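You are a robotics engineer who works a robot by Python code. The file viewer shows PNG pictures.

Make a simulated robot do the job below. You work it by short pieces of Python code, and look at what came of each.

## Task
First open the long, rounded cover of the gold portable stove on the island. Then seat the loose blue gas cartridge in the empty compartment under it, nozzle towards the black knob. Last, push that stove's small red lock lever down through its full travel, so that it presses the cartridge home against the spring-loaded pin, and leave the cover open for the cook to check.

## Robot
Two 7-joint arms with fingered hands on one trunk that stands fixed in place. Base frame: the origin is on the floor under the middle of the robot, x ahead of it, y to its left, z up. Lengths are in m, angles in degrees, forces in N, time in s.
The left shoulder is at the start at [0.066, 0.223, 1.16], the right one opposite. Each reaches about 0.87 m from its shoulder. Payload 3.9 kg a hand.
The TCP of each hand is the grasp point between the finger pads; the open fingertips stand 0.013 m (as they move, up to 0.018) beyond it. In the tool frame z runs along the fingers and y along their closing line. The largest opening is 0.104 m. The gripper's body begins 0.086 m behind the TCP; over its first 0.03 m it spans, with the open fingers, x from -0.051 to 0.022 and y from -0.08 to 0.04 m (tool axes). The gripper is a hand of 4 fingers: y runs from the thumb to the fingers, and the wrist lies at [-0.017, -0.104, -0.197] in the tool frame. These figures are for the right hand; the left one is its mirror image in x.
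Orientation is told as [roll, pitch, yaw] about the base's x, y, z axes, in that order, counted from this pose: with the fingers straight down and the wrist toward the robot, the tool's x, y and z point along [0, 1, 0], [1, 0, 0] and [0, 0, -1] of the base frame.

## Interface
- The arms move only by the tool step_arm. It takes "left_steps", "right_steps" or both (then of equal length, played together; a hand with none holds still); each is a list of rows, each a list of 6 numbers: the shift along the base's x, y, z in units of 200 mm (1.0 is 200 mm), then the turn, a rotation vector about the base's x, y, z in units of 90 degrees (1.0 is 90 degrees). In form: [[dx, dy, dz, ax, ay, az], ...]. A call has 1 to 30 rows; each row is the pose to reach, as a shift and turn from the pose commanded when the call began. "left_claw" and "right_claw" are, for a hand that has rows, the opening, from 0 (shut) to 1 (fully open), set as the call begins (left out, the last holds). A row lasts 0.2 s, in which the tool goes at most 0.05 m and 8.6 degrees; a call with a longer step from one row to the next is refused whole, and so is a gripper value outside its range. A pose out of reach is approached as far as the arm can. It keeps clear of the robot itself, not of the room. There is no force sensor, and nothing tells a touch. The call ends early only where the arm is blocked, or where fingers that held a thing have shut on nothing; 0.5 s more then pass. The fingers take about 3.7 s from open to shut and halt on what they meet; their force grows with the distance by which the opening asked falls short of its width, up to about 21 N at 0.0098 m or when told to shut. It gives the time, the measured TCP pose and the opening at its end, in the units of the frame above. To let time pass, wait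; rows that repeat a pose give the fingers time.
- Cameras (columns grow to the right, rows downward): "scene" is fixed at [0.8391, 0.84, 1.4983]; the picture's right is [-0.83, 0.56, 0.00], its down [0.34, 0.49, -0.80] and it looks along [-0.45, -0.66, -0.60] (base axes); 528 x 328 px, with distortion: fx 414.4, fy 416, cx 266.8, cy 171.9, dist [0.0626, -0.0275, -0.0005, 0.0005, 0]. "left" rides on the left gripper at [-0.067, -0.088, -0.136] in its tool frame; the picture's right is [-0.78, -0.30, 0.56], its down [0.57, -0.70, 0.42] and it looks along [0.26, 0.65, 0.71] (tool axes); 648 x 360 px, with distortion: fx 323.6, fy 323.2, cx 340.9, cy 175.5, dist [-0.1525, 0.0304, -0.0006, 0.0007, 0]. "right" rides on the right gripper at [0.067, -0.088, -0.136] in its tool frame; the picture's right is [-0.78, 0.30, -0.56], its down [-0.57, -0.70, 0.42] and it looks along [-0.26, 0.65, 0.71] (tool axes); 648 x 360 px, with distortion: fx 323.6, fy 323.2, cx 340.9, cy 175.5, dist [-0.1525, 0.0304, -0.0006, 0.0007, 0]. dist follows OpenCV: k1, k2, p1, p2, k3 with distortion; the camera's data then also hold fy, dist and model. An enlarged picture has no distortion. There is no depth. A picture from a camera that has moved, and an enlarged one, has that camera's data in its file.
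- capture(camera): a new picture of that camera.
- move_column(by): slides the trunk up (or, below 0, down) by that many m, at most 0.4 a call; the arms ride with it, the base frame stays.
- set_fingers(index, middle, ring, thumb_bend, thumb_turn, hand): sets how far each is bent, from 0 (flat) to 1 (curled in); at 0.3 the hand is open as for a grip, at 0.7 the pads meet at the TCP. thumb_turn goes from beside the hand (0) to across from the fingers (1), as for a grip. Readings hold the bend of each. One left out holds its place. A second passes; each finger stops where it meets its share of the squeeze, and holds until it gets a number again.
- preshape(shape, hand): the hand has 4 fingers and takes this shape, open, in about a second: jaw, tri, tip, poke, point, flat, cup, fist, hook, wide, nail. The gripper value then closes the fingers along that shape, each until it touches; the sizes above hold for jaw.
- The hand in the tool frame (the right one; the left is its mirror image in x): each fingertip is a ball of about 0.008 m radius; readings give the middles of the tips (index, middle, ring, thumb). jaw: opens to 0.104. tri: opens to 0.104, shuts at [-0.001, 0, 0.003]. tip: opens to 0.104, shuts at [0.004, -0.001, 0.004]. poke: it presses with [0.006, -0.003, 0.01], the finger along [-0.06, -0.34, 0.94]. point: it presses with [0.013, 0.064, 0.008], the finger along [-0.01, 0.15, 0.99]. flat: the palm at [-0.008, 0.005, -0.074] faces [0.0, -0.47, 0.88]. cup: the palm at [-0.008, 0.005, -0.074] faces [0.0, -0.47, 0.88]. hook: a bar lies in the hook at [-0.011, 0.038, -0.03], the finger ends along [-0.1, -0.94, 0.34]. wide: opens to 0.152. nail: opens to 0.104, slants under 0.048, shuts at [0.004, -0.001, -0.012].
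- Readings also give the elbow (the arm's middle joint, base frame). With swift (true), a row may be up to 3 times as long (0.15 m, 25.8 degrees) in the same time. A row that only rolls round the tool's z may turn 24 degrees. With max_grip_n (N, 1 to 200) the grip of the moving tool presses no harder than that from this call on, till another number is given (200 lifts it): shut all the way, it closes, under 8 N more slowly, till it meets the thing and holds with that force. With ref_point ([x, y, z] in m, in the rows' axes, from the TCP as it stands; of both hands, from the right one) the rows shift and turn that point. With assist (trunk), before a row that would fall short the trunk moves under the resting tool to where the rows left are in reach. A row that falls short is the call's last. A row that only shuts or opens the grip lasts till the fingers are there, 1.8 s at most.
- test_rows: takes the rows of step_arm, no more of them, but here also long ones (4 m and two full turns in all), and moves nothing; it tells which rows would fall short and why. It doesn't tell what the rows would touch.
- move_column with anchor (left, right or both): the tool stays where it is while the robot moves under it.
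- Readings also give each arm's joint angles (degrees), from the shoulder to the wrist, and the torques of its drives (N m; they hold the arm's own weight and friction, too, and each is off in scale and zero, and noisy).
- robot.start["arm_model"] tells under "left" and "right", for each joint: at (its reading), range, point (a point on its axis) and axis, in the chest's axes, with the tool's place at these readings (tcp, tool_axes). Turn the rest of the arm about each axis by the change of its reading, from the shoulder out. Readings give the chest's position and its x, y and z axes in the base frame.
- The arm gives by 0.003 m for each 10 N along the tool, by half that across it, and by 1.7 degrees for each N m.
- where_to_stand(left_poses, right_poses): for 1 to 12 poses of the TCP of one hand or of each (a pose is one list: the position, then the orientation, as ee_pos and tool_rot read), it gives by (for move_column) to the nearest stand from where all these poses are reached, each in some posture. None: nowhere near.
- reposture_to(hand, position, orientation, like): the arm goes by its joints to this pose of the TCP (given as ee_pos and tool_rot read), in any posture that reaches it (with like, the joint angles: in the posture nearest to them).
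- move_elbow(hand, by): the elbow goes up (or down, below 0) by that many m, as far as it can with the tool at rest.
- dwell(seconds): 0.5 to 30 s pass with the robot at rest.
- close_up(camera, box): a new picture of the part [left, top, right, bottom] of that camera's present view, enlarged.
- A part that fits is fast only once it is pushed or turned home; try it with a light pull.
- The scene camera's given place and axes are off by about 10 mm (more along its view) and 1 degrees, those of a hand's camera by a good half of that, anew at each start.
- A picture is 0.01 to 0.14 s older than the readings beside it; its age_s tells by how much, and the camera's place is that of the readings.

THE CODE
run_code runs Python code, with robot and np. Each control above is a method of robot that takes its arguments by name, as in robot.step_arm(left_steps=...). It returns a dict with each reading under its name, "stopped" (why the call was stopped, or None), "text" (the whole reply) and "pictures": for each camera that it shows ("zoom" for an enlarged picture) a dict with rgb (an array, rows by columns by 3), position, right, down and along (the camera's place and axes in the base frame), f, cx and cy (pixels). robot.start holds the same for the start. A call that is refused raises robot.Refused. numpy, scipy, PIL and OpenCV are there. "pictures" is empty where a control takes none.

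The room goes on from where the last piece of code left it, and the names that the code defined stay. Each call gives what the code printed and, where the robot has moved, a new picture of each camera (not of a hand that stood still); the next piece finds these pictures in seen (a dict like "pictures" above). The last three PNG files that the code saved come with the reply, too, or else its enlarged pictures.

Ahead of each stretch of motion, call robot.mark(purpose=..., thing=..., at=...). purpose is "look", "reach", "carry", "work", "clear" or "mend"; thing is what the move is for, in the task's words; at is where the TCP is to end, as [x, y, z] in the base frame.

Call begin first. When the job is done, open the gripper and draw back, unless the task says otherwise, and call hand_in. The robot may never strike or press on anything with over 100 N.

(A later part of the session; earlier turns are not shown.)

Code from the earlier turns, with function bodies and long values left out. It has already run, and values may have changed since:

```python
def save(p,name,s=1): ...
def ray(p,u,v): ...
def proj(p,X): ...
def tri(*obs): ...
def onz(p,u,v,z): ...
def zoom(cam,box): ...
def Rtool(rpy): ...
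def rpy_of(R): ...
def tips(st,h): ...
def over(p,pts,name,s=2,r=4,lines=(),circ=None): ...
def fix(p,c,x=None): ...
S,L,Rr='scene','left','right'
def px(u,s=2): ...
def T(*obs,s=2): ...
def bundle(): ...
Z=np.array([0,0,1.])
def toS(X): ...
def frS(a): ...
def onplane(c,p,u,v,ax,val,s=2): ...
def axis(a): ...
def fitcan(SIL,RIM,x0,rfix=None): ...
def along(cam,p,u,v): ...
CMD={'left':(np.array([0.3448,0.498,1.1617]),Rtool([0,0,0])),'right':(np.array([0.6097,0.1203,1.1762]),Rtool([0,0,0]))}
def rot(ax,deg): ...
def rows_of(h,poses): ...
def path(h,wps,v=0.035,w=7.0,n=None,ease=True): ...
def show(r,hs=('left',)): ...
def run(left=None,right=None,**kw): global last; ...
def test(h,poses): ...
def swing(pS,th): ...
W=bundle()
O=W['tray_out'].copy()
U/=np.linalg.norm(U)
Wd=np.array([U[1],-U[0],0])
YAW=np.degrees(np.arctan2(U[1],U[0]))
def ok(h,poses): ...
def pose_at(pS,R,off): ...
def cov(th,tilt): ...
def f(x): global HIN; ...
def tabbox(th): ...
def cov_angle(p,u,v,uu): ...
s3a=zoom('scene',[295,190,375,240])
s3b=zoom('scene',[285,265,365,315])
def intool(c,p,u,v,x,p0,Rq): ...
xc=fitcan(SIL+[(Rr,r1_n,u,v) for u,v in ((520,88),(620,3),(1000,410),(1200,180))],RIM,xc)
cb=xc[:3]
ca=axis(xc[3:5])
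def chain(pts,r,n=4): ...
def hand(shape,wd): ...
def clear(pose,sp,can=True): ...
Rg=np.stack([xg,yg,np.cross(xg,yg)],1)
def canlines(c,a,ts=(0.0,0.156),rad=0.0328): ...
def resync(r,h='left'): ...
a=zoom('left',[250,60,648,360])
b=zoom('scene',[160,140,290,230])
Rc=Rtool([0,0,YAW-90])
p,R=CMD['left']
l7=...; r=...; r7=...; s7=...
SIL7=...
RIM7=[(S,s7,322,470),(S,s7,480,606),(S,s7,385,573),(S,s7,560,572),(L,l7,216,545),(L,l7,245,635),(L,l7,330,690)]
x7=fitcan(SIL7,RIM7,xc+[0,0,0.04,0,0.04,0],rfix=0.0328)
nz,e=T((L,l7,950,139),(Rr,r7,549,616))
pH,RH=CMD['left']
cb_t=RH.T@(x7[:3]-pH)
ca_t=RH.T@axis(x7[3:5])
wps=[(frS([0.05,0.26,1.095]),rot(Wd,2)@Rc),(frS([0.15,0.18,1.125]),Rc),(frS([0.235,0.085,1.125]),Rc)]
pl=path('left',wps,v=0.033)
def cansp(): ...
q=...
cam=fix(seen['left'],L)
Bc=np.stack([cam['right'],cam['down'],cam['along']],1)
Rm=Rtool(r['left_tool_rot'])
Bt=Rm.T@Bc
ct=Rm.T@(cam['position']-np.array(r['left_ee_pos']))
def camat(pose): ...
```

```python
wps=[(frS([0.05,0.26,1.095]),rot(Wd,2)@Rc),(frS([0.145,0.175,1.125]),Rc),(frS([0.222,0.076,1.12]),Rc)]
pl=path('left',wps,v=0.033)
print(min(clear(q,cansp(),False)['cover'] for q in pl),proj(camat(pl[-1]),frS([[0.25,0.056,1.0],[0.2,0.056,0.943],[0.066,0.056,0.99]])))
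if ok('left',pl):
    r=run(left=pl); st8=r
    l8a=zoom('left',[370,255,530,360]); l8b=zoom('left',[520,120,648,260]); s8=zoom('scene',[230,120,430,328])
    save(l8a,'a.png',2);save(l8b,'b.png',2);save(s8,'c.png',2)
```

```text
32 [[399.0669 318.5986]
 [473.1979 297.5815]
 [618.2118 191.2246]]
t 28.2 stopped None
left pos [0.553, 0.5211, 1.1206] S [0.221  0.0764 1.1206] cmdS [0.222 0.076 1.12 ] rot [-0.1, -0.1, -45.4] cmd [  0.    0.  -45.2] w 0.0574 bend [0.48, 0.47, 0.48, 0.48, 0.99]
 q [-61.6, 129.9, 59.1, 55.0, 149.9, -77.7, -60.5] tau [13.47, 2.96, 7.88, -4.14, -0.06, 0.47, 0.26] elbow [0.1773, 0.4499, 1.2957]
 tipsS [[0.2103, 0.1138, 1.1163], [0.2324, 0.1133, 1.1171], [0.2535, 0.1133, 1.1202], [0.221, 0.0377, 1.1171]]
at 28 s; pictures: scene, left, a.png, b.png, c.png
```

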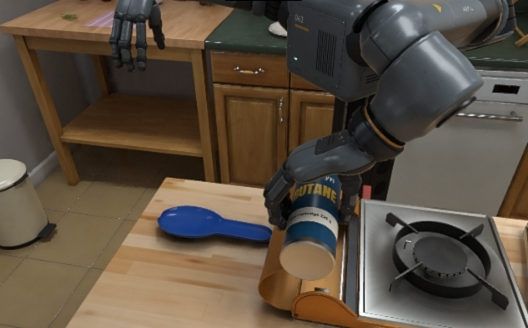

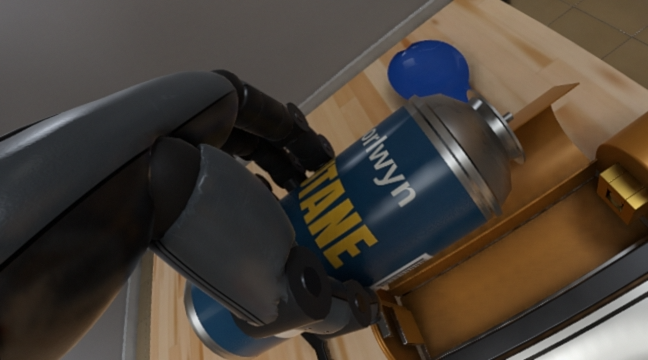

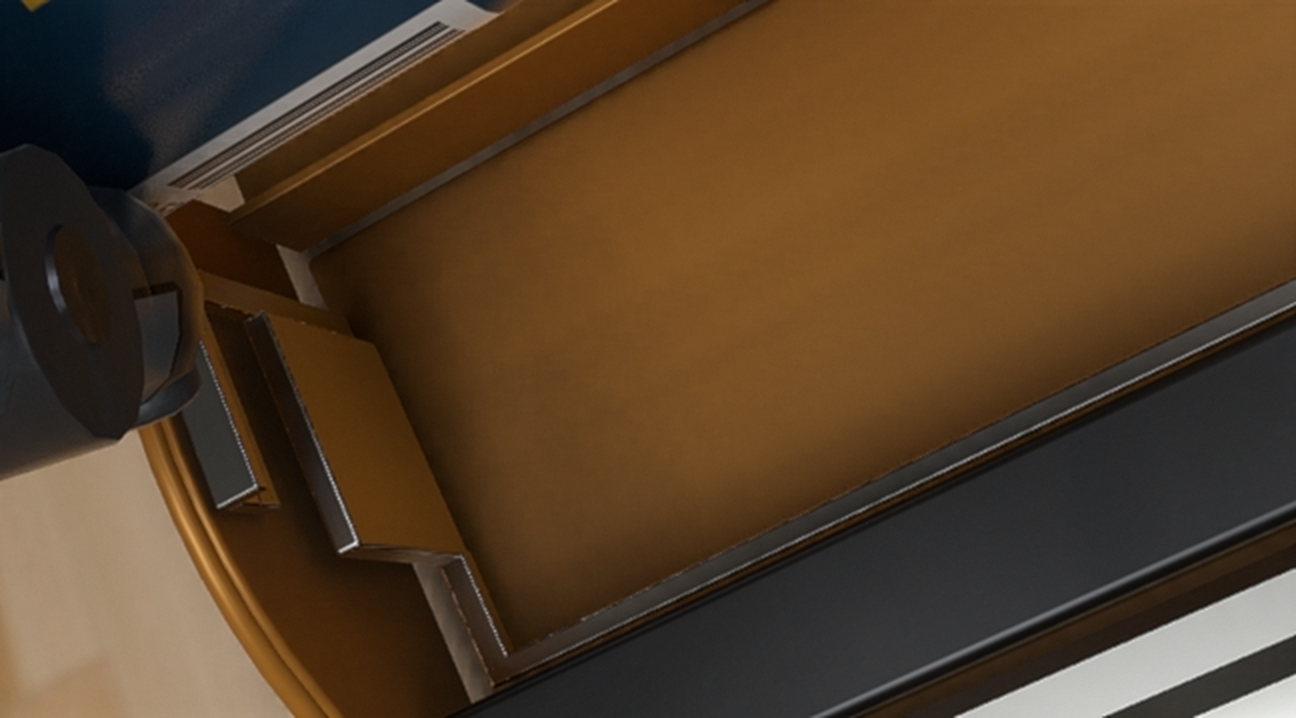

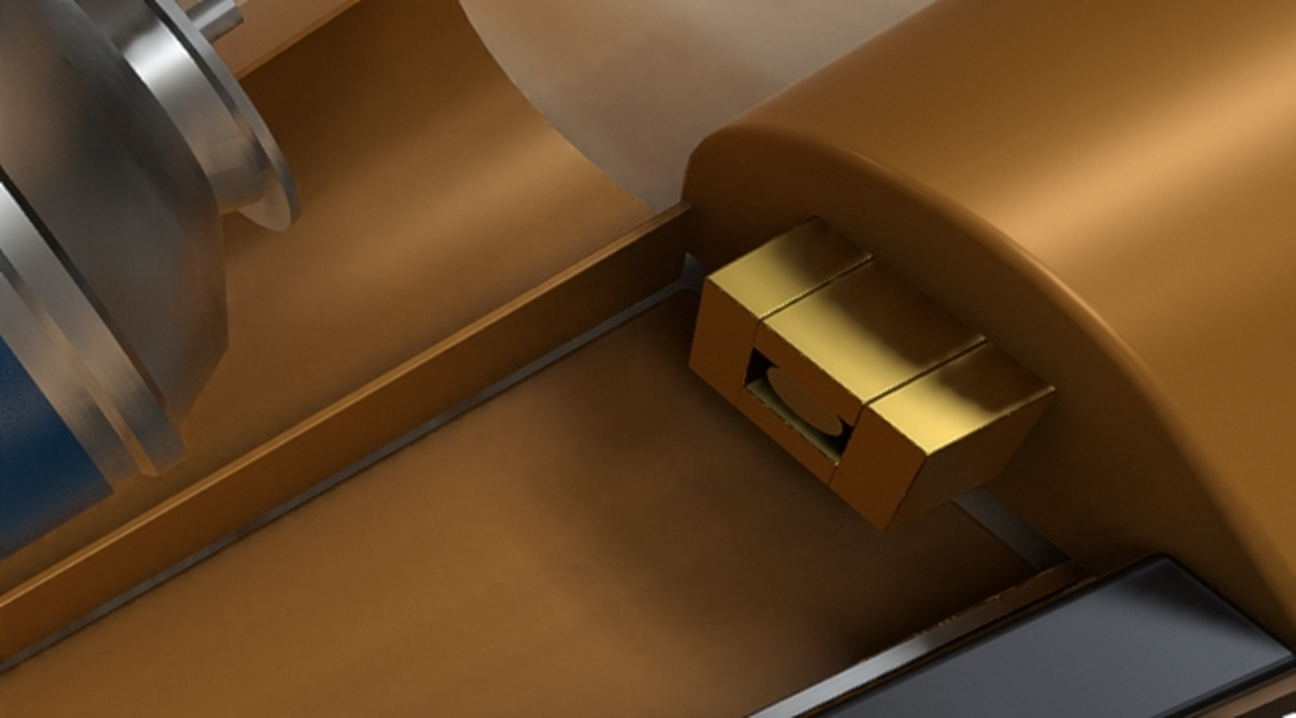

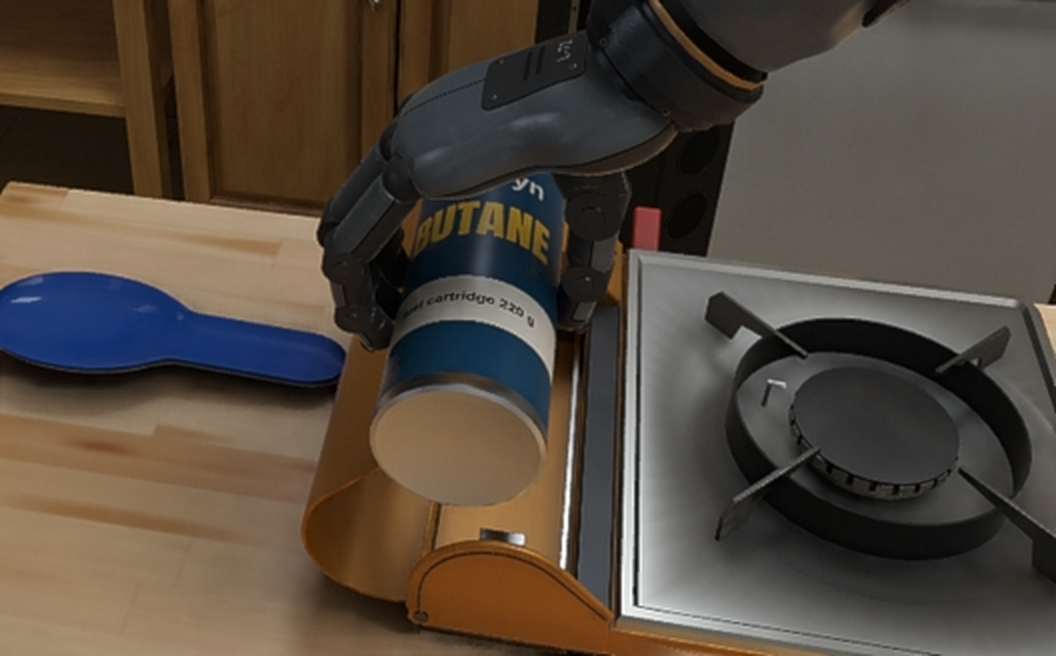

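```python
NEW={'lip':[(L,l8a,257,488),(S,s3b,577,320)],'sTL':[(L,l8b,707,277),(S,s3a,342,266)],'sTR':[(L,l8b,926,455),(S,s3a,591,297)],'sBL':[(L,l8b,690,367),(S,s3a,325,449)],'sBR':[(L,l8b,884,531),(S,s3a,567,480)],
'wTL':[(L,l8b,815,216),(S,s3a,353,195)],'wTR':[(L,l8b,1055,390),(S,s3a,596,222)],'dark':[(L,l8b,1165,553),(S,s3a,718,342)],'owall':[(L,l8b,688,203),(S,s3a,206,301)],'pinc':[(L,l8b,805,401),(S,s3a,456,368)]}
for k,v in NEW.items():
    X,e=T(*v);print(k,toS(X),e)
for z in (0.948,0.95,0.952): print(z,'rod end top',onplane(L,l8a,507,657,2,z),onplane(L,l8a,463,558,2,z))
for u in (0.245,0.25,0.255,0.26):
    print(u,'pusher',onplane(L,l8a,357,543,0,u),onplane(L,l8a,264,313,0,u),onplane(L,l8a,374,343,0,u),'lip',onplane(L,l8a,257,488,0,u),onplane(L,l8a,270,487,0,u))
a=zoom('left',[375,285,445,355]);save(a,'a.png',2); l8c=a
```

```text
lip [0.2561 0.0463 1.0122] [0.0006, 0.0006]
sTL [0.0652 0.0736 0.9905] [0.0001, 0.0001]
sTR [0.0654 0.0395 0.9909] [0.0001, 0.0001]
sBL [0.0658 0.0734 0.9566] [0.0001, 0.0001]
sBR [0.0655 0.0394 0.9566] [0.0002, 0.0002]
wTL [0.0495 0.0736 0.9903] [0.0002, 0.0002]
wTR [0.0493 0.0395 0.9907] [0.0, 0.0]
dark [0.0497 0.0205 0.9718] [0.0001, 0.0001]
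owall [0.0502 0.0929 0.9678] [0.0002, 0.0002]
pinc [0.0641 0.0565 0.9735] [0.0001, 0.0001]
0.948 rod end top [0.2568 0.0263 0.948 ] [0.2569 0.0397 0.948 ]
0.95 rod end top [0.2561 0.026  0.95  ] [0.2562 0.0394 0.95  ]
0.952 rod end top [0.2554 0.0258 0.952 ] [0.2555 0.039  0.952 ]
0.245 pusher [0.245  0.0346 1.0162] [0.245  0.0625 1.016 ] [0.245  0.0628 0.9805] lip [0.245  0.0396 1.0382] [0.245  0.0399 1.0346]
0.25 pusher [0.25   0.0371 1.0033] [0.25   0.0665 1.0031] [0.25   0.0668 0.9657] lip [0.25   0.0423 1.0266] [0.25   0.0427 1.0229]
0.255 pusher [0.255  0.0395 0.9905] [0.255  0.0706 0.9903] [0.255  0.0708 0.9509] lip [0.255  0.0451 1.015 ] [0.255  0.0454 1.0111]
0.26 pusher [0.26   0.042  0.9777] [0.26   0.0746 0.9774] [0.26   0.0749 0.9361] lip [0.26   0.0478 1.0034] [0.26   0.0482 0.9993]
at 28 s; pictures: a.png
```

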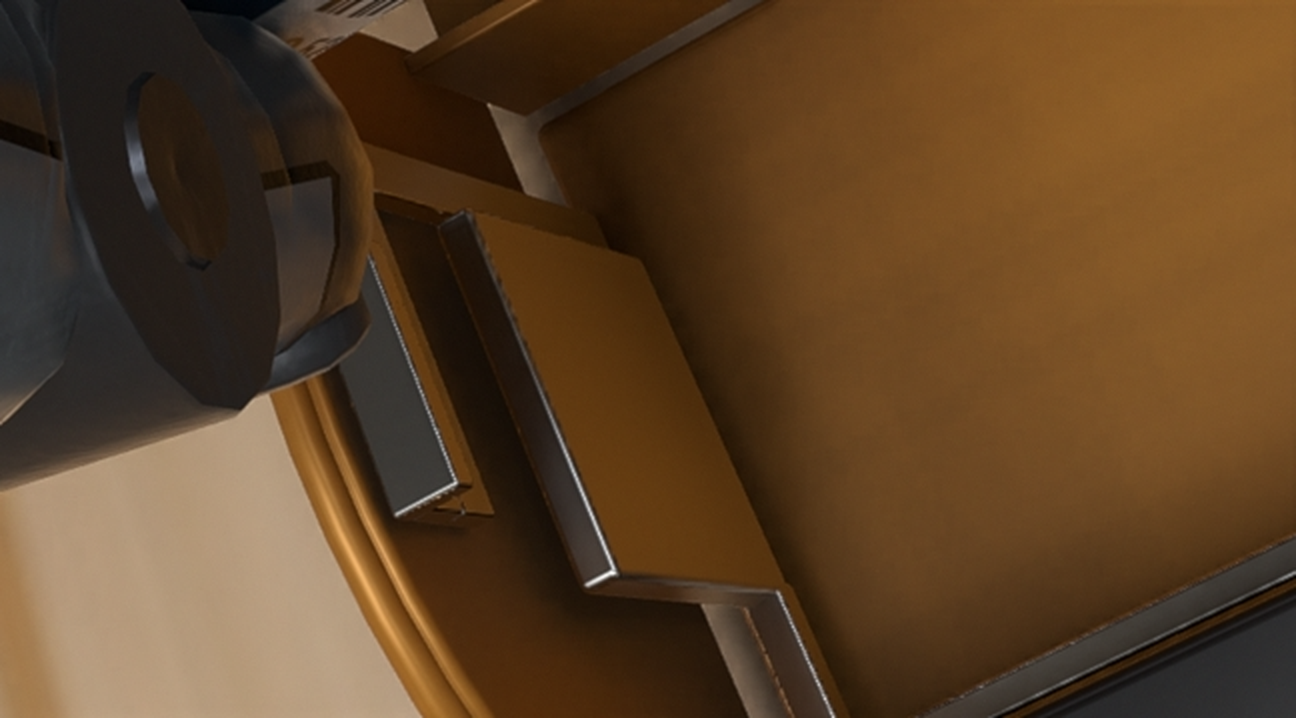

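```python
print('knuckle',onplane(S,s8,317,232,0,0.232),onplane(S,s8,323,265,0,0.255),onplane(S,s8,333,317,0,0.26))
pH,RH=CMD['left']
s8b=zoom('scene',[255,160,375,285])
over(fix(s8b,S),tips(r,'left'),'a.png',lines=canlines(pH+RH@cb_t,RH@ca_t,(0,0.084)),circ=0.008)
off=cb_t+ca_t*0.0841
Rc2=rot(Z,-0.45)@Rc; print(toS(O+Rc2@ca_t))
def cp(u,w,z,roll): return pose_at([u,w,z],rot(U,roll)@Rc2,off)
wps=[cp(0.178,0.052,1.078,-5),cp(0.1668,0.048,1.05,-8),cp(0.1664,0.0495,1.012,-9)]
pl=path('left',wps,v=0.018)
spj=hand('jaw',0.060)
for q in pl+[cp(0.168,0.053,1.0,-8),cp(0.17,0.0564,0.99,-4),cp(0.17,0.0564,0.98,2),cp(0.17,0.0564,0.977,4)]: print(toS(q[0]),'base',toS(q[0]+q[1]@cb_t),clear(q,spj,False),'thumb',toS(q[0]+q[1]@[0,-0.0387,0.0034]),'idx',toS(q[0]+q[1]@[-0.0106,0.0374,0.0044]))
test('left',pl)
```

```text
knuckle [0.232  0.1459 1.1519] [0.255  0.1387 1.1546] [0.26   0.1337 1.1323]
[-1.     -0.     -0.0001]
[0.2153 0.0717 1.1172] base [0.2994 0.0726 1.1108] {'cover': 51} thumb [0.2153 0.033  1.1135] idx [0.2046 0.1091 1.1132]
[0.2024 0.0637 1.1098] base [0.2865 0.065  1.1034] {'cover': 45} thumb [0.2026 0.0251 1.1053] idx [0.1917 0.1011 1.1065]
[0.1907 0.0567 1.1   ] base [0.2747 0.0583 1.0936] {'cover': 39} thumb [0.1909 0.0182 1.0945] idx [0.1798 0.0942 1.0976]
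[0.1804 0.0512 1.0878] base [0.2645 0.0531 1.0815] {'cover': 31} thumb [0.1807 0.0129 1.0813] idx [0.1695 0.0887 1.0864]
[0.172  0.0474 1.0737] base [0.2561 0.0495 1.0674] {'cover': 24} thumb [0.1723 0.0093 1.066 ] idx [0.1611 0.085  1.0734]
[0.1669 0.0457 1.0578] base [0.251  0.048  1.0516] {'cover': 20} thumb [0.1673 0.0078 1.0491] idx [0.1561 0.0832 1.0586]
[0.1663 0.0463 1.0409] base [0.2504 0.0486 1.0348] {'cover': 14} thumb [0.1666 0.0086 1.0318] idx [0.1554 0.0839 1.0421]
[0.1663 0.0469 1.024 ] base [0.2503 0.0493 1.0179] {'cover': 13} thumb [0.1666 0.0092 1.0147] idx [0.1554 0.0844 1.0255]
[0.1664 0.0471 1.0181] base [0.2505 0.0495 1.012 ] {'cover': 13} thumb [0.1667 0.0094 1.0087] idx [0.1555 0.0847 1.0196]
[0.168  0.0507 1.0062] base [0.2521 0.053  1.    ] {'cover': 9} thumb [0.1683 0.0129 0.9974] idx [0.1571 0.0883 1.007 ]
[0.17   0.0546 0.9963] base [0.2541 0.0564 0.99  ] {'cover': 8} thumb [0.1703 0.0162 0.9902] idx [0.1591 0.0921 0.9945]
[0.17   0.0552 0.9865] base [0.2541 0.0564 0.98  ] {'cover': 7} thumb [0.1703 0.0164 0.9844] idx [0.1591 0.0924 0.9808]
[0.17   0.0555 0.9835] base [0.2541 0.0564 0.977 ] {'cover': 6} thumb [0.1703 0.0166 0.9828] idx [0.1591 0.0924 0.9765]
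every row is in reach
left fingertips at the last pose, as now bent (base frame): [[0.512, 0.469, 1.02], [0.527, 0.484, 1.02], [0.542, 0.5, 1.024], [0.466, 0.53, 1.009]]
at 28 s; pictures: scene, a.png
```

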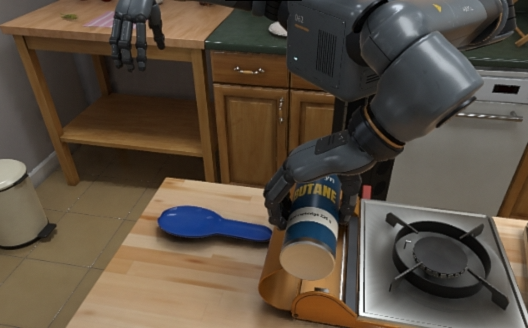

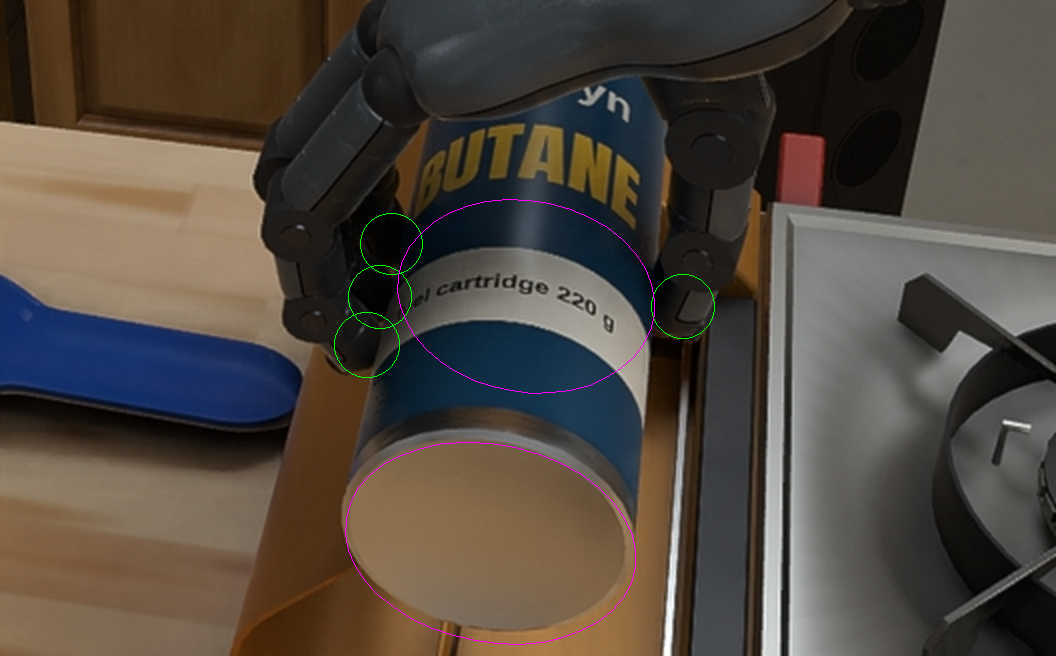

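```python
pm=toS(r['left_ee_pos'])
outl=[]
for u_,pts in ((0.232,[(262,200),(253,180),(262,150),(300,88),(335,40),(352,25),(372,0)]),(0.254,[(263,235),(284,320),(335,368)])):
    for u,v in pts:
        X=onplane(S,s8b,u,v,0,u_)-pm; outl.append([X[0],X[1],-X[2]+0.003,0]);print(X)
for u,v in [(773,120),(745,262),(733,315)]: print('thumb',onplane(S,s8b,u,v,0,0.221)-pm)
sp2=np.array(chain([o[:3] for o in outl[:7]],0.0,6)+chain([outl[0][:3],(0.011,0.062,-0.008),(0.011,0.046,0.012)],0.0,6))
for w,z,ro in [(0.045,1.05,-12),(0.045,1.03,-12),(0.045,1.012,-12),(0.048,1.0,-12),(0.052,0.99,-10),(0.055,0.983,-6),(0.0564,0.98,-3),(0.0564,0.978,0),(0.0564,0.976,3)]:
    q=cp(0.168,w,z,ro);print(w,z,ro,clear(q,sp2,False),'thumb z',toS(q[0]+q[1]@[0,-0.0387,0.0034])[2].round(4),'block',round(np.hypot(w-0.0205,z-0.972)-0.0328,4))
```

```text
[0.011  0.0674 0.0234]
[0.011  0.0697 0.0295]
[0.011  0.0674 0.0393]
[0.011  0.058  0.0596]
[0.011  0.0498 0.0748]
[0.011  0.0459 0.0796]
[0.011  0.0414 0.0872]
[0.033  0.0627 0.0313]
[0.033  0.0575 0.0048]
[ 0.033   0.0446 -0.009 ]
thumb [-0.     -0.0529  0.0581]
thumb [-0.     -0.0519  0.0138]
thumb [-0.     -0.0512 -0.004 ]
0.045 1.05 -12 {'cover': 21} thumb z 1.0446 block 0.049
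0.045 1.03 -12 {'cover': 12} thumb z 1.0246 block 0.0302
0.045 1.012 -12 {'cover': 9} thumb z 1.0066 block 0.0141
0.048 1.0 -12 {'cover': 7} thumb z 0.9946 block 0.0064
0.052 0.99 -10 {'cover': 7} thumb z 0.986 block 0.0035
0.055 0.983 -6 {'cover': 7} thumb z 0.9818 block 0.0034
0.0564 0.98 -3 {'cover': 6} thumb z 0.9809 block 0.004
0.0564 0.978 0 {'cover': 5} thumb z 0.981 block 0.0036
0.0564 0.976 3 {'cover': 4} thumb z 0.9811 block 0.0033
at 28 s; pictures: none, as the robot has not moved
```

```python
wps=[cp(0.178,0.051,1.08,-8),cp(0.1668,0.0455,1.052,-12),cp(0.1664,0.0455,1.012,-12)]
pl=path('left',wps,v=0.016)
for q in pl: print('base',toS(q[0]+q[1]@cb_t),clear(q,sp2,False))
if ok('left',pl):
    r=run(left=pl); st9=r
    pH,RH=CMD['left']
    l9=zoom('left',[430,60,610,220]); s9=zoom('scene',[260,195,400,328]); l9b=zoom('left',[150,250,330,360])
    over(fix(l9,L),[T(*NEW[k])[0] for k in ('sTL','sTR','wTL','wTR')]+[pH+RH@(cb_t+0.186*ca_t)],'a.png')
    over(fix(s9,S),[T(*NEW['lip'])[0]],'b.png',lines=canlines(pH+RH@cb_t,RH@ca_t,(0,)))
    save(l9b,'c.png',2)
```

```text
base [0.3    0.073  1.1113] {'cover': 55}
base [0.2882 0.066  1.1054] {'cover': 50}
base [0.2774 0.0596 1.0974] {'cover': 44}
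base [0.2676 0.054  1.0874] {'cover': 38}
base [0.2594 0.0496 1.0757] {'cover': 31}
base [0.253  0.0464 1.0625] {'cover': 25}
base [0.2508 0.0455 1.0477] {'cover': 20}
base [0.2506 0.0455 1.0325] {'cover': 13}
base [0.2505 0.0455 1.0173] {'cover': 9}
base [0.2505 0.0455 1.012 ] {'cover': 8}
t 31.2 stopped None
left pos [0.4899, 0.505, 1.0174] S [0.1649 0.0434 1.0174] cmdS [0.1664 0.0428 1.018 ] rot [0.0, -11.9, -45.7] cmd [  0.1 -12.  -45.7] w 0.0575 bend [0.48, 0.48, 0.48, 0.48, 0.99]
 q [-43.7, 104.0, 39.6, 85.9, 148.4, -61.2, -65.4] tau [9.03, 8.35, 11.13, -2.33, 0.2, 0.29, 0.16] elbow [0.0745, 0.504, 1.2361]
 tipsS [[0.154, 0.0808, 1.0208], [0.1761, 0.0802, 1.0216], [0.1972, 0.0798, 1.0246], [0.1651, 0.0054, 1.0066]]
at 31 s; pictures: scene, left, a.png, b.png, c.png
```

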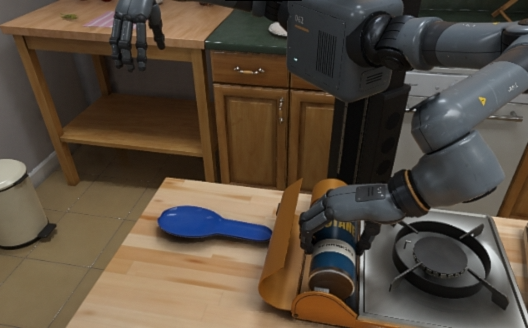

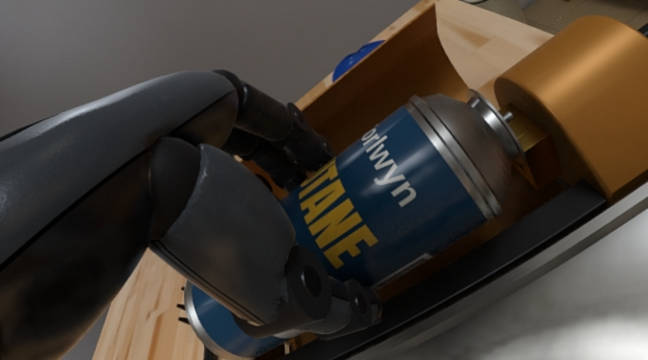

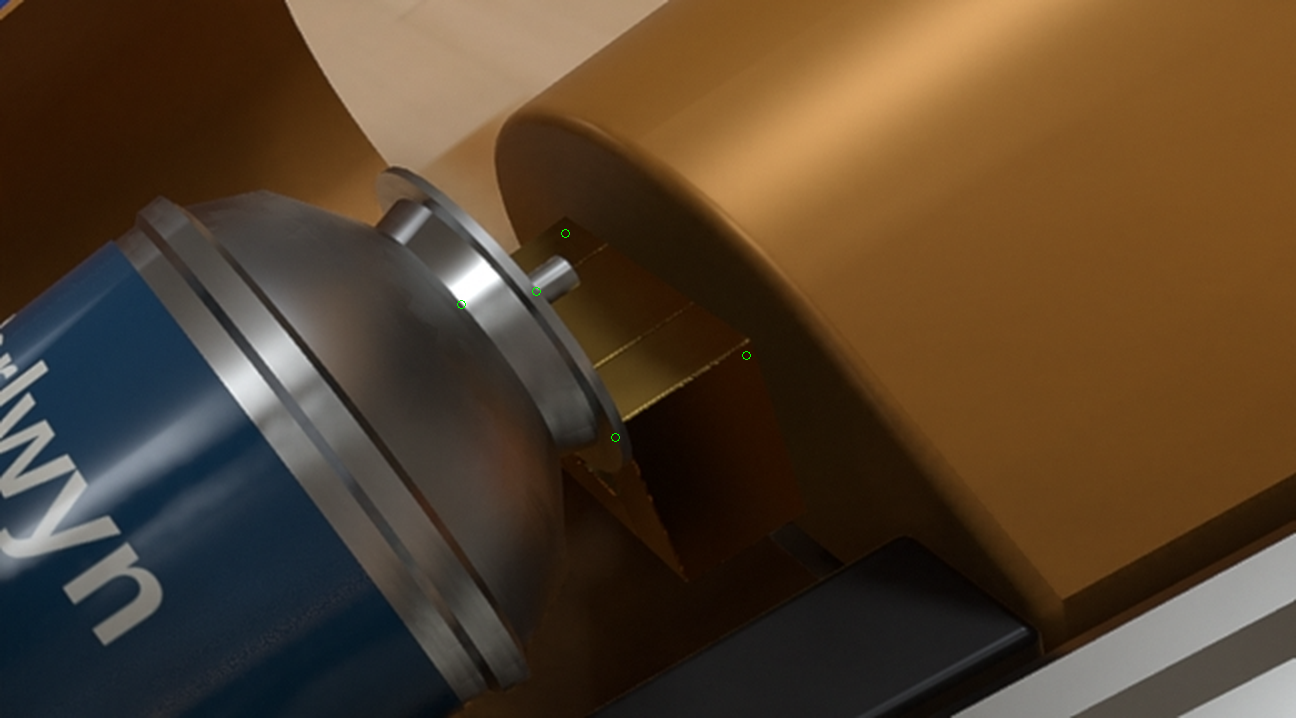

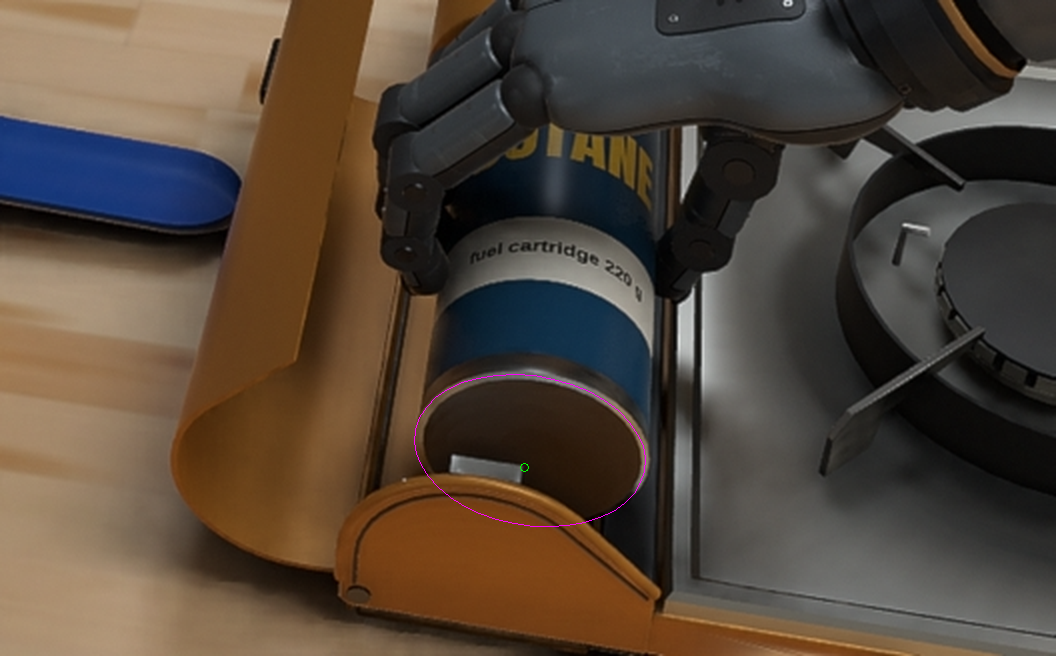

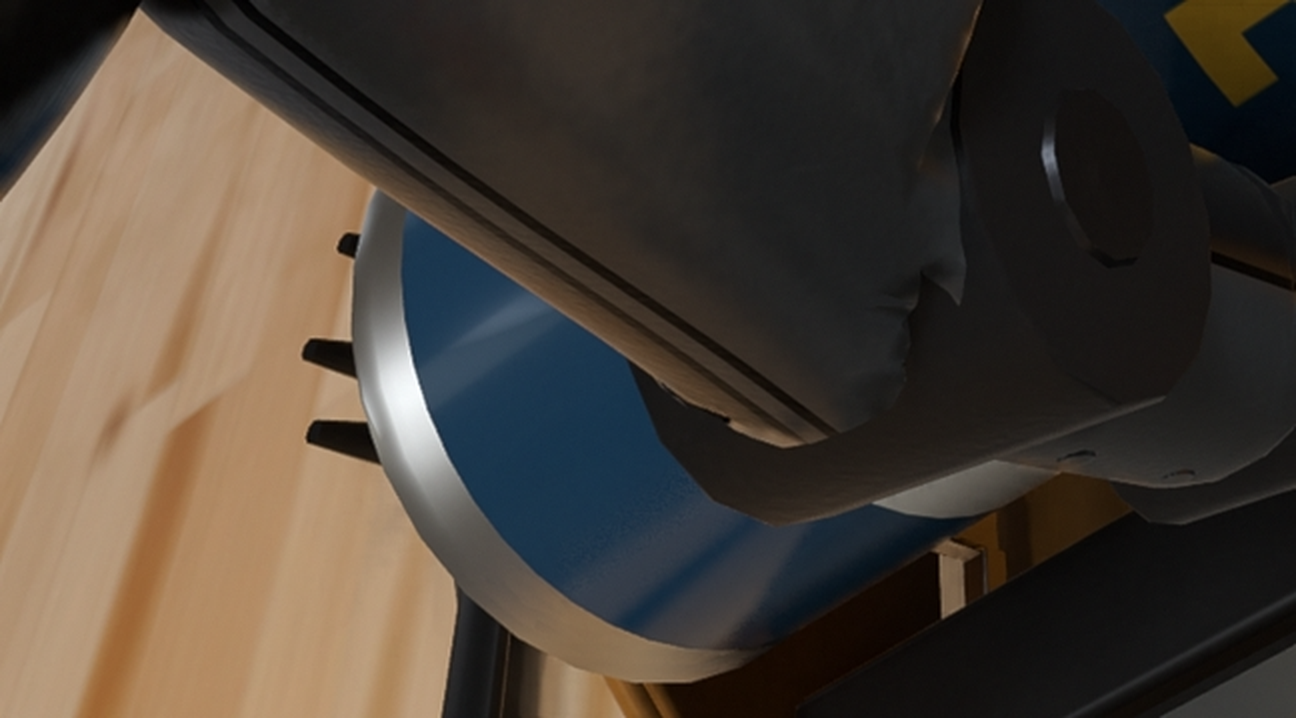

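```python
pl=[cp(0.1695,0.0468,1.008,-12),cp(0.172,0.049,1.002,-11.5),cp(0.1724,0.0515,0.996,-10.5)]
print([clear(q,sp2,False) for q in pl])
if ok('left',pl):
    r=run(left=pl)
    pH,RH=CMD['left']
    l10=zoom('left',[460,70,570,160]); s10=zoom('scene',[260,195,400,328])
    over(fix(l10,L),[T(*NEW[k])[0] for k in ('sTL','sTR','wTL','wTR','pinc')],'a.png')
    over(fix(s10,S),[T(*NEW['lip'])[0]],'b.png',lines=canlines(pH+RH@cb_t,RH@ca_t,(0,)))
```

```text
[{'cover': 6}, {'cover': 5}, {'cover': 4}]
t 32.1 stopped None
left pos [0.497, 0.5054, 1.0034] S [0.1702 0.0481 1.0034] cmdS [0.1724 0.049  1.0021] rot [0.2, -10.6, -45.7] cmd [  0.1 -10.5 -45.7] w 0.0575 bend [0.48, 0.48, 0.48, 0.48, 0.99]
 q [-43.9, 109.3, 34.3, 83.1, 154.1, -58.9, -69.6] tau [9.71, 7.8, 11.09, -3.38, -0.11, 0.81, 0.15] elbow [0.0926, 0.496, 1.2522]
 tipsS [[0.1593, 0.0856, 1.0059], [0.1814, 0.085, 1.0068], [0.2025, 0.0846, 1.0099], [0.1705, 0.0099, 0.9935]]
at 32 s; pictures: scene, left, a.png, b.png
```

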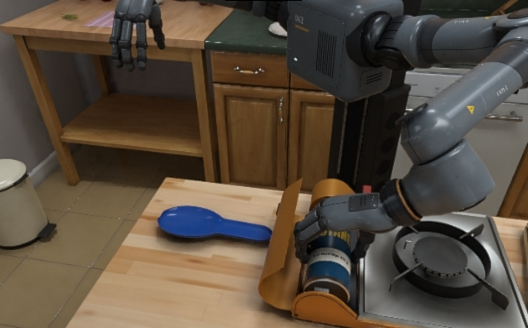

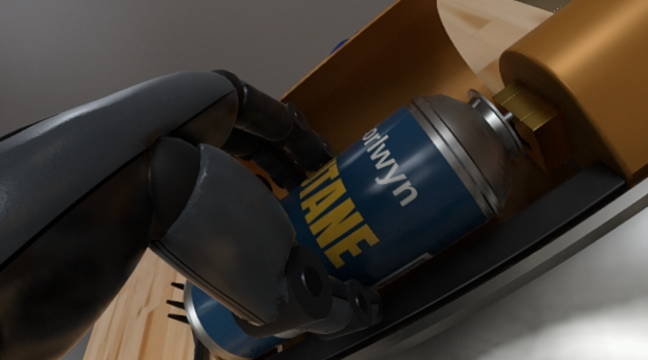

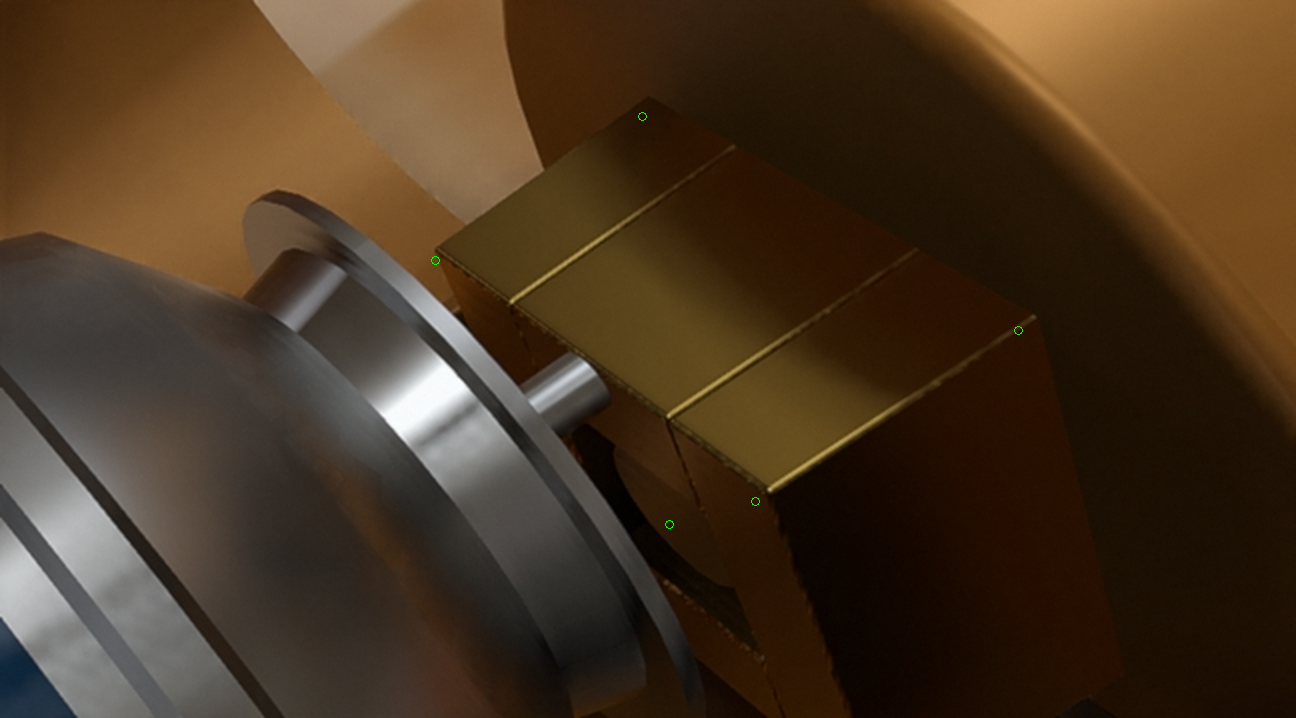

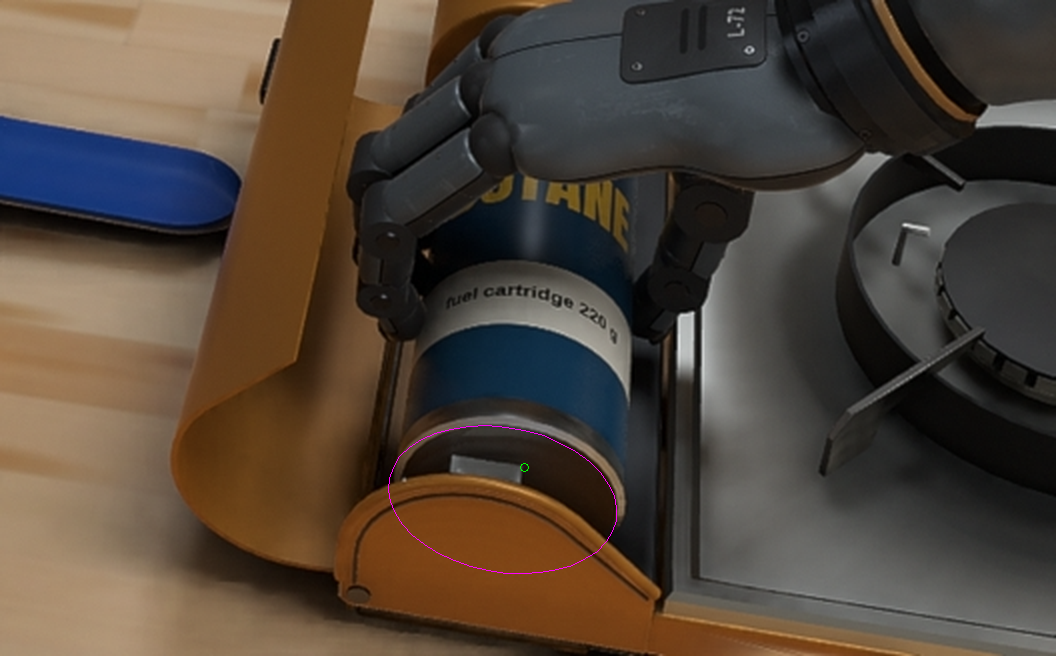

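```python
pl=[cp(0.1724,0.0535,0.9915,-9),cp(0.1724,0.0553,0.986,-6),cp(0.1724,0.0564,0.9815,-2),cp(0.1724,0.0568,0.9785,1)]
print([clear(q,sp2,False) for q in pl])
if ok('left',pl):
    r=run(left=pl)
    pH,RH=CMD['left']
    l11=zoom('left',[460,60,570,160]); s11=zoom('scene',[260,205,400,328]); l11b=zoom('left',[320,240,460,350])
    over(fix(l11,L),[T(*NEW[k])[0] for k in ('sTL','sTR','wTL','wTR','pinc')],'a.png')
    over(fix(s11,S),[T(*NEW['lip'])[0]],'b.png',lines=canlines(frS([0.254,0.0564,0.9736]),-U,(0,)))
    save(l11b,'c.png',2)
```

```text
[{'cover': 5}, {'cover': 5}, {'cover': 4}, {'cover': 4}]
t 33.5 stopped None
left pos [0.5021, 0.5002, 0.9881] S [0.1702 0.0554 0.9881] cmdS [0.1724 0.0555 0.985 ] rot [0.1, 1.0, -45.7] cmd [ -0.    1.  -45.7] w 0.0586 bend [0.48, 0.48, 0.48, 0.47, 0.99]
 q [-42.7, 118.9, 28.2, 83.5, 151.0, -57.1, -63.9] tau [9.62, 8.19, 8.86, -5.8, -0.72, 0.84, 0.0] elbow [0.1242, 0.4797, 1.2826]
 tipsS [[0.1593, 0.0926, 0.983], [0.1814, 0.0922, 0.984], [0.2025, 0.0925, 0.9871], [0.1704, 0.016, 0.9861]]
at 33 s; pictures: scene, left, a.png, b.png, c.png
```

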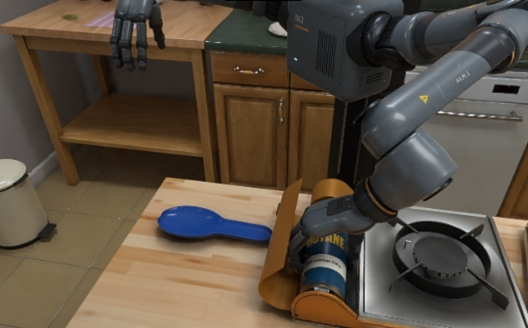

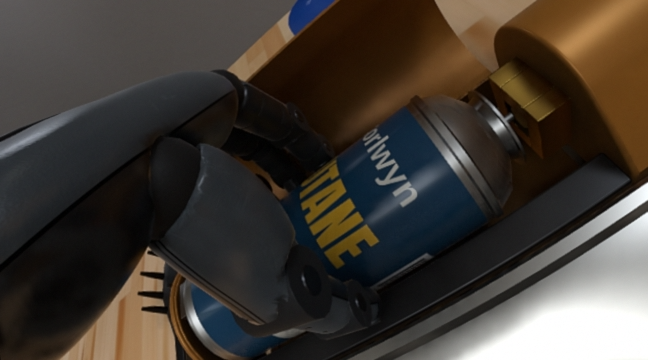

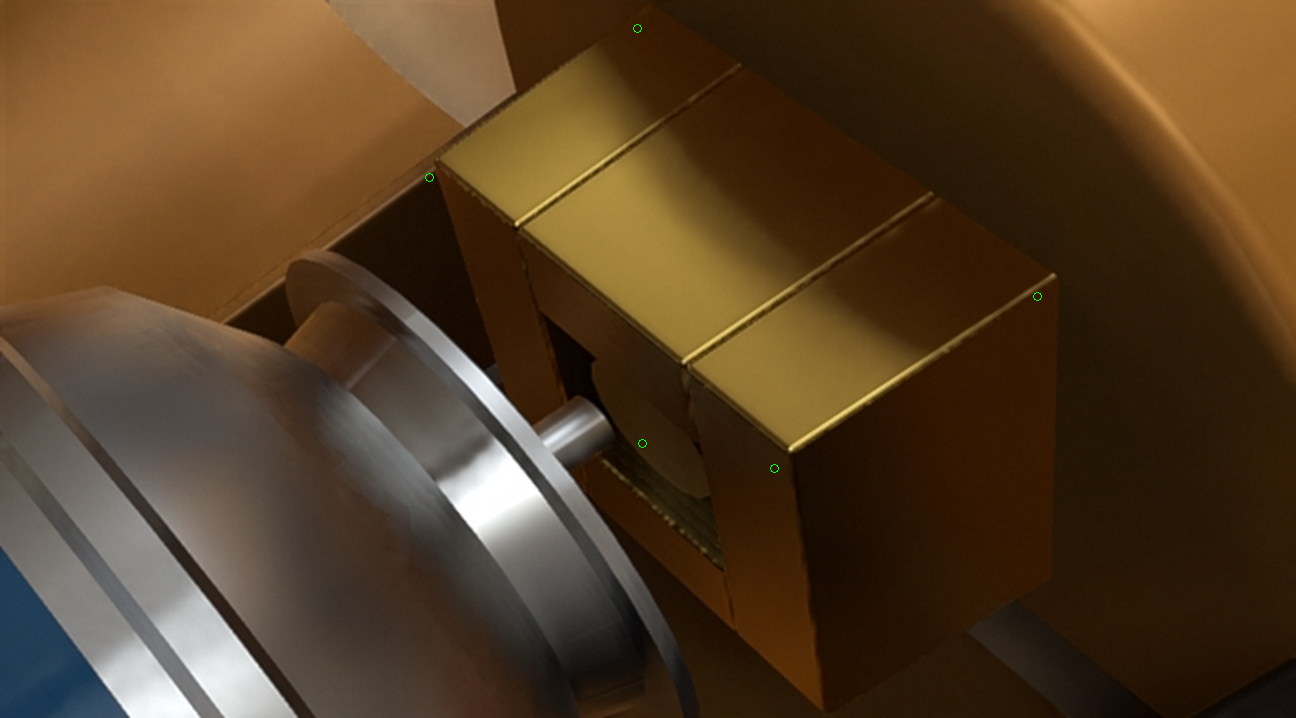

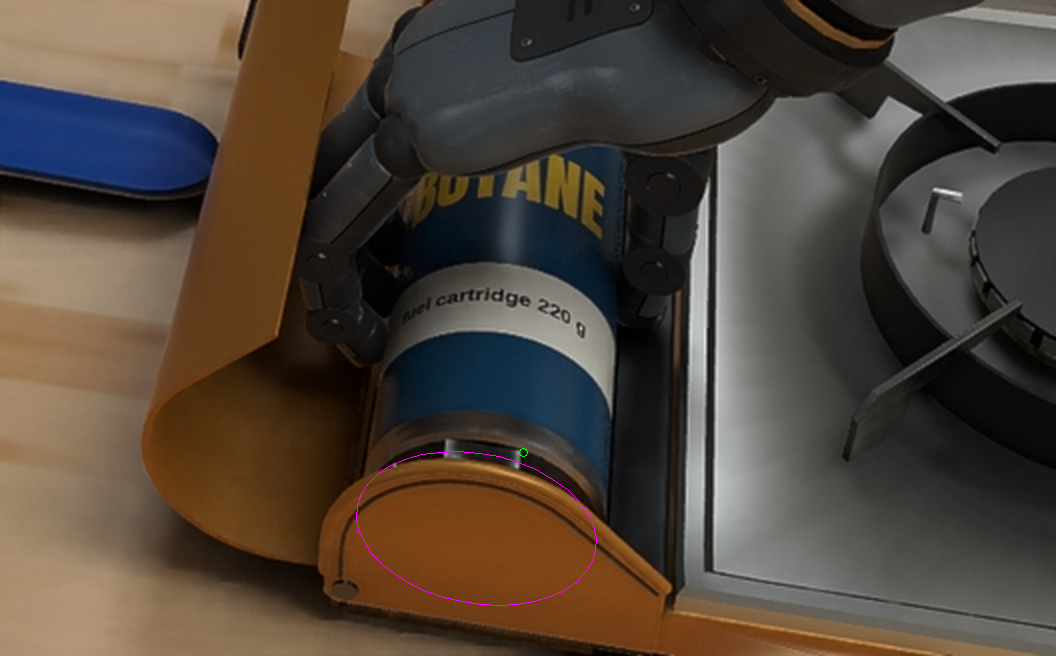

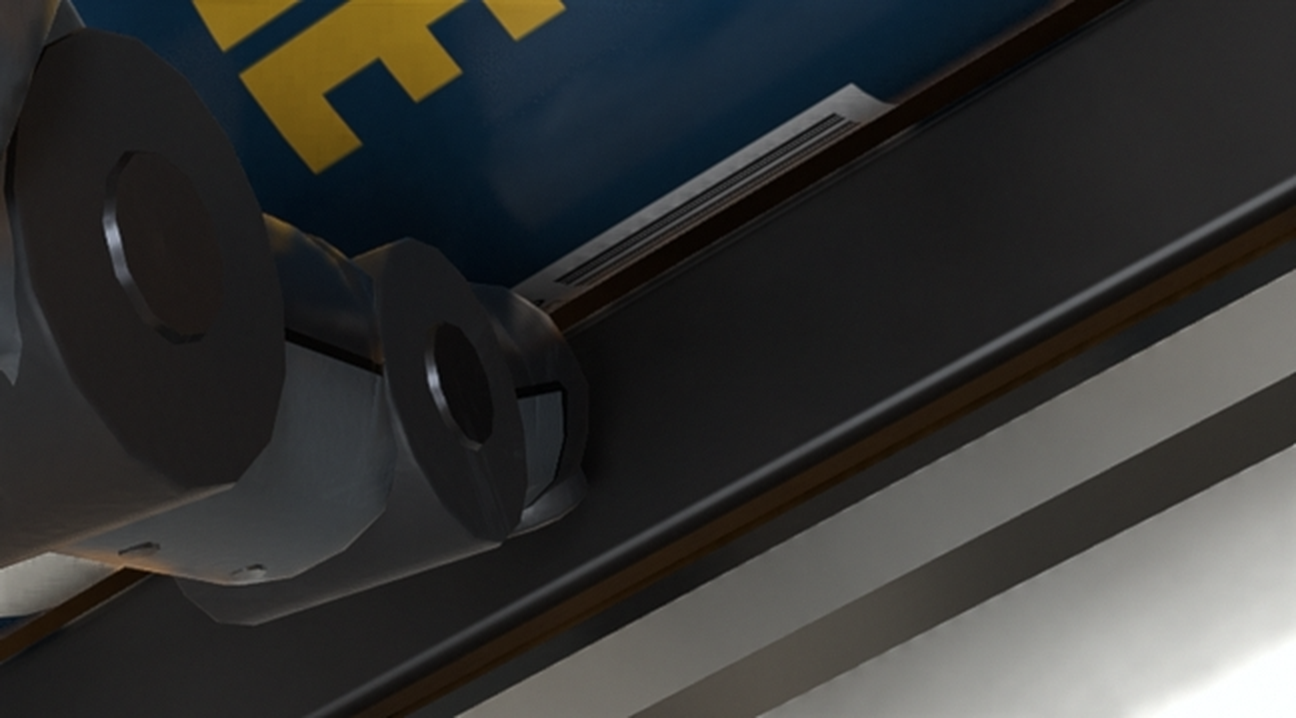

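```python
q=cp(0.1724,0.0566,0.9812,0.5)
robot.mark(purpose='clear',thing='blue gas cartridge',at=list(map(float,frS([0.16,0.03,1.07]))))
r=run(left=[q]*3,left_claw=0.70)
l12=zoom('left',[460,60,570,160]); s12=zoom('scene',[260,205,400,328])
over(fix(l12,L),[T(*NEW[k])[0] for k in ('sTL','sTR','wTL','wTR','pinc')],'a.png')
over(fix(s12,S),[T(*NEW['lip'])[0]],'b.png',lines=canlines(frS([0.254,0.0564,0.9736]),-U,(0,)))
```

```text
t 34.6 stopped None
left pos [0.5023, 0.5024, 0.9887] S [0.1719 0.054  0.9887] cmdS [0.1724 0.0553 0.9877] rot [0.0, 0.6, -45.6] cmd [ -0.    0.5 -45.7] w 0.0742 bend [0.42, 0.42, 0.42, 0.41, 0.99]
 q [-42.6, 118.6, 28.4, 83.3, 151.0, -57.4, -64.2] tau [9.02, 7.15, 8.36, -3.95, -0.16, 0.18, 0.05] elbow [0.1246, 0.4788, 1.2791]
 tipsS [[0.1604, 0.0982, 0.9841], [0.183, 0.0978, 0.9847], [0.2046, 0.0978, 0.9879], [0.1717, 0.0094, 0.9864]]
at 35 s; pictures: scene, left, a.png, b.png
```

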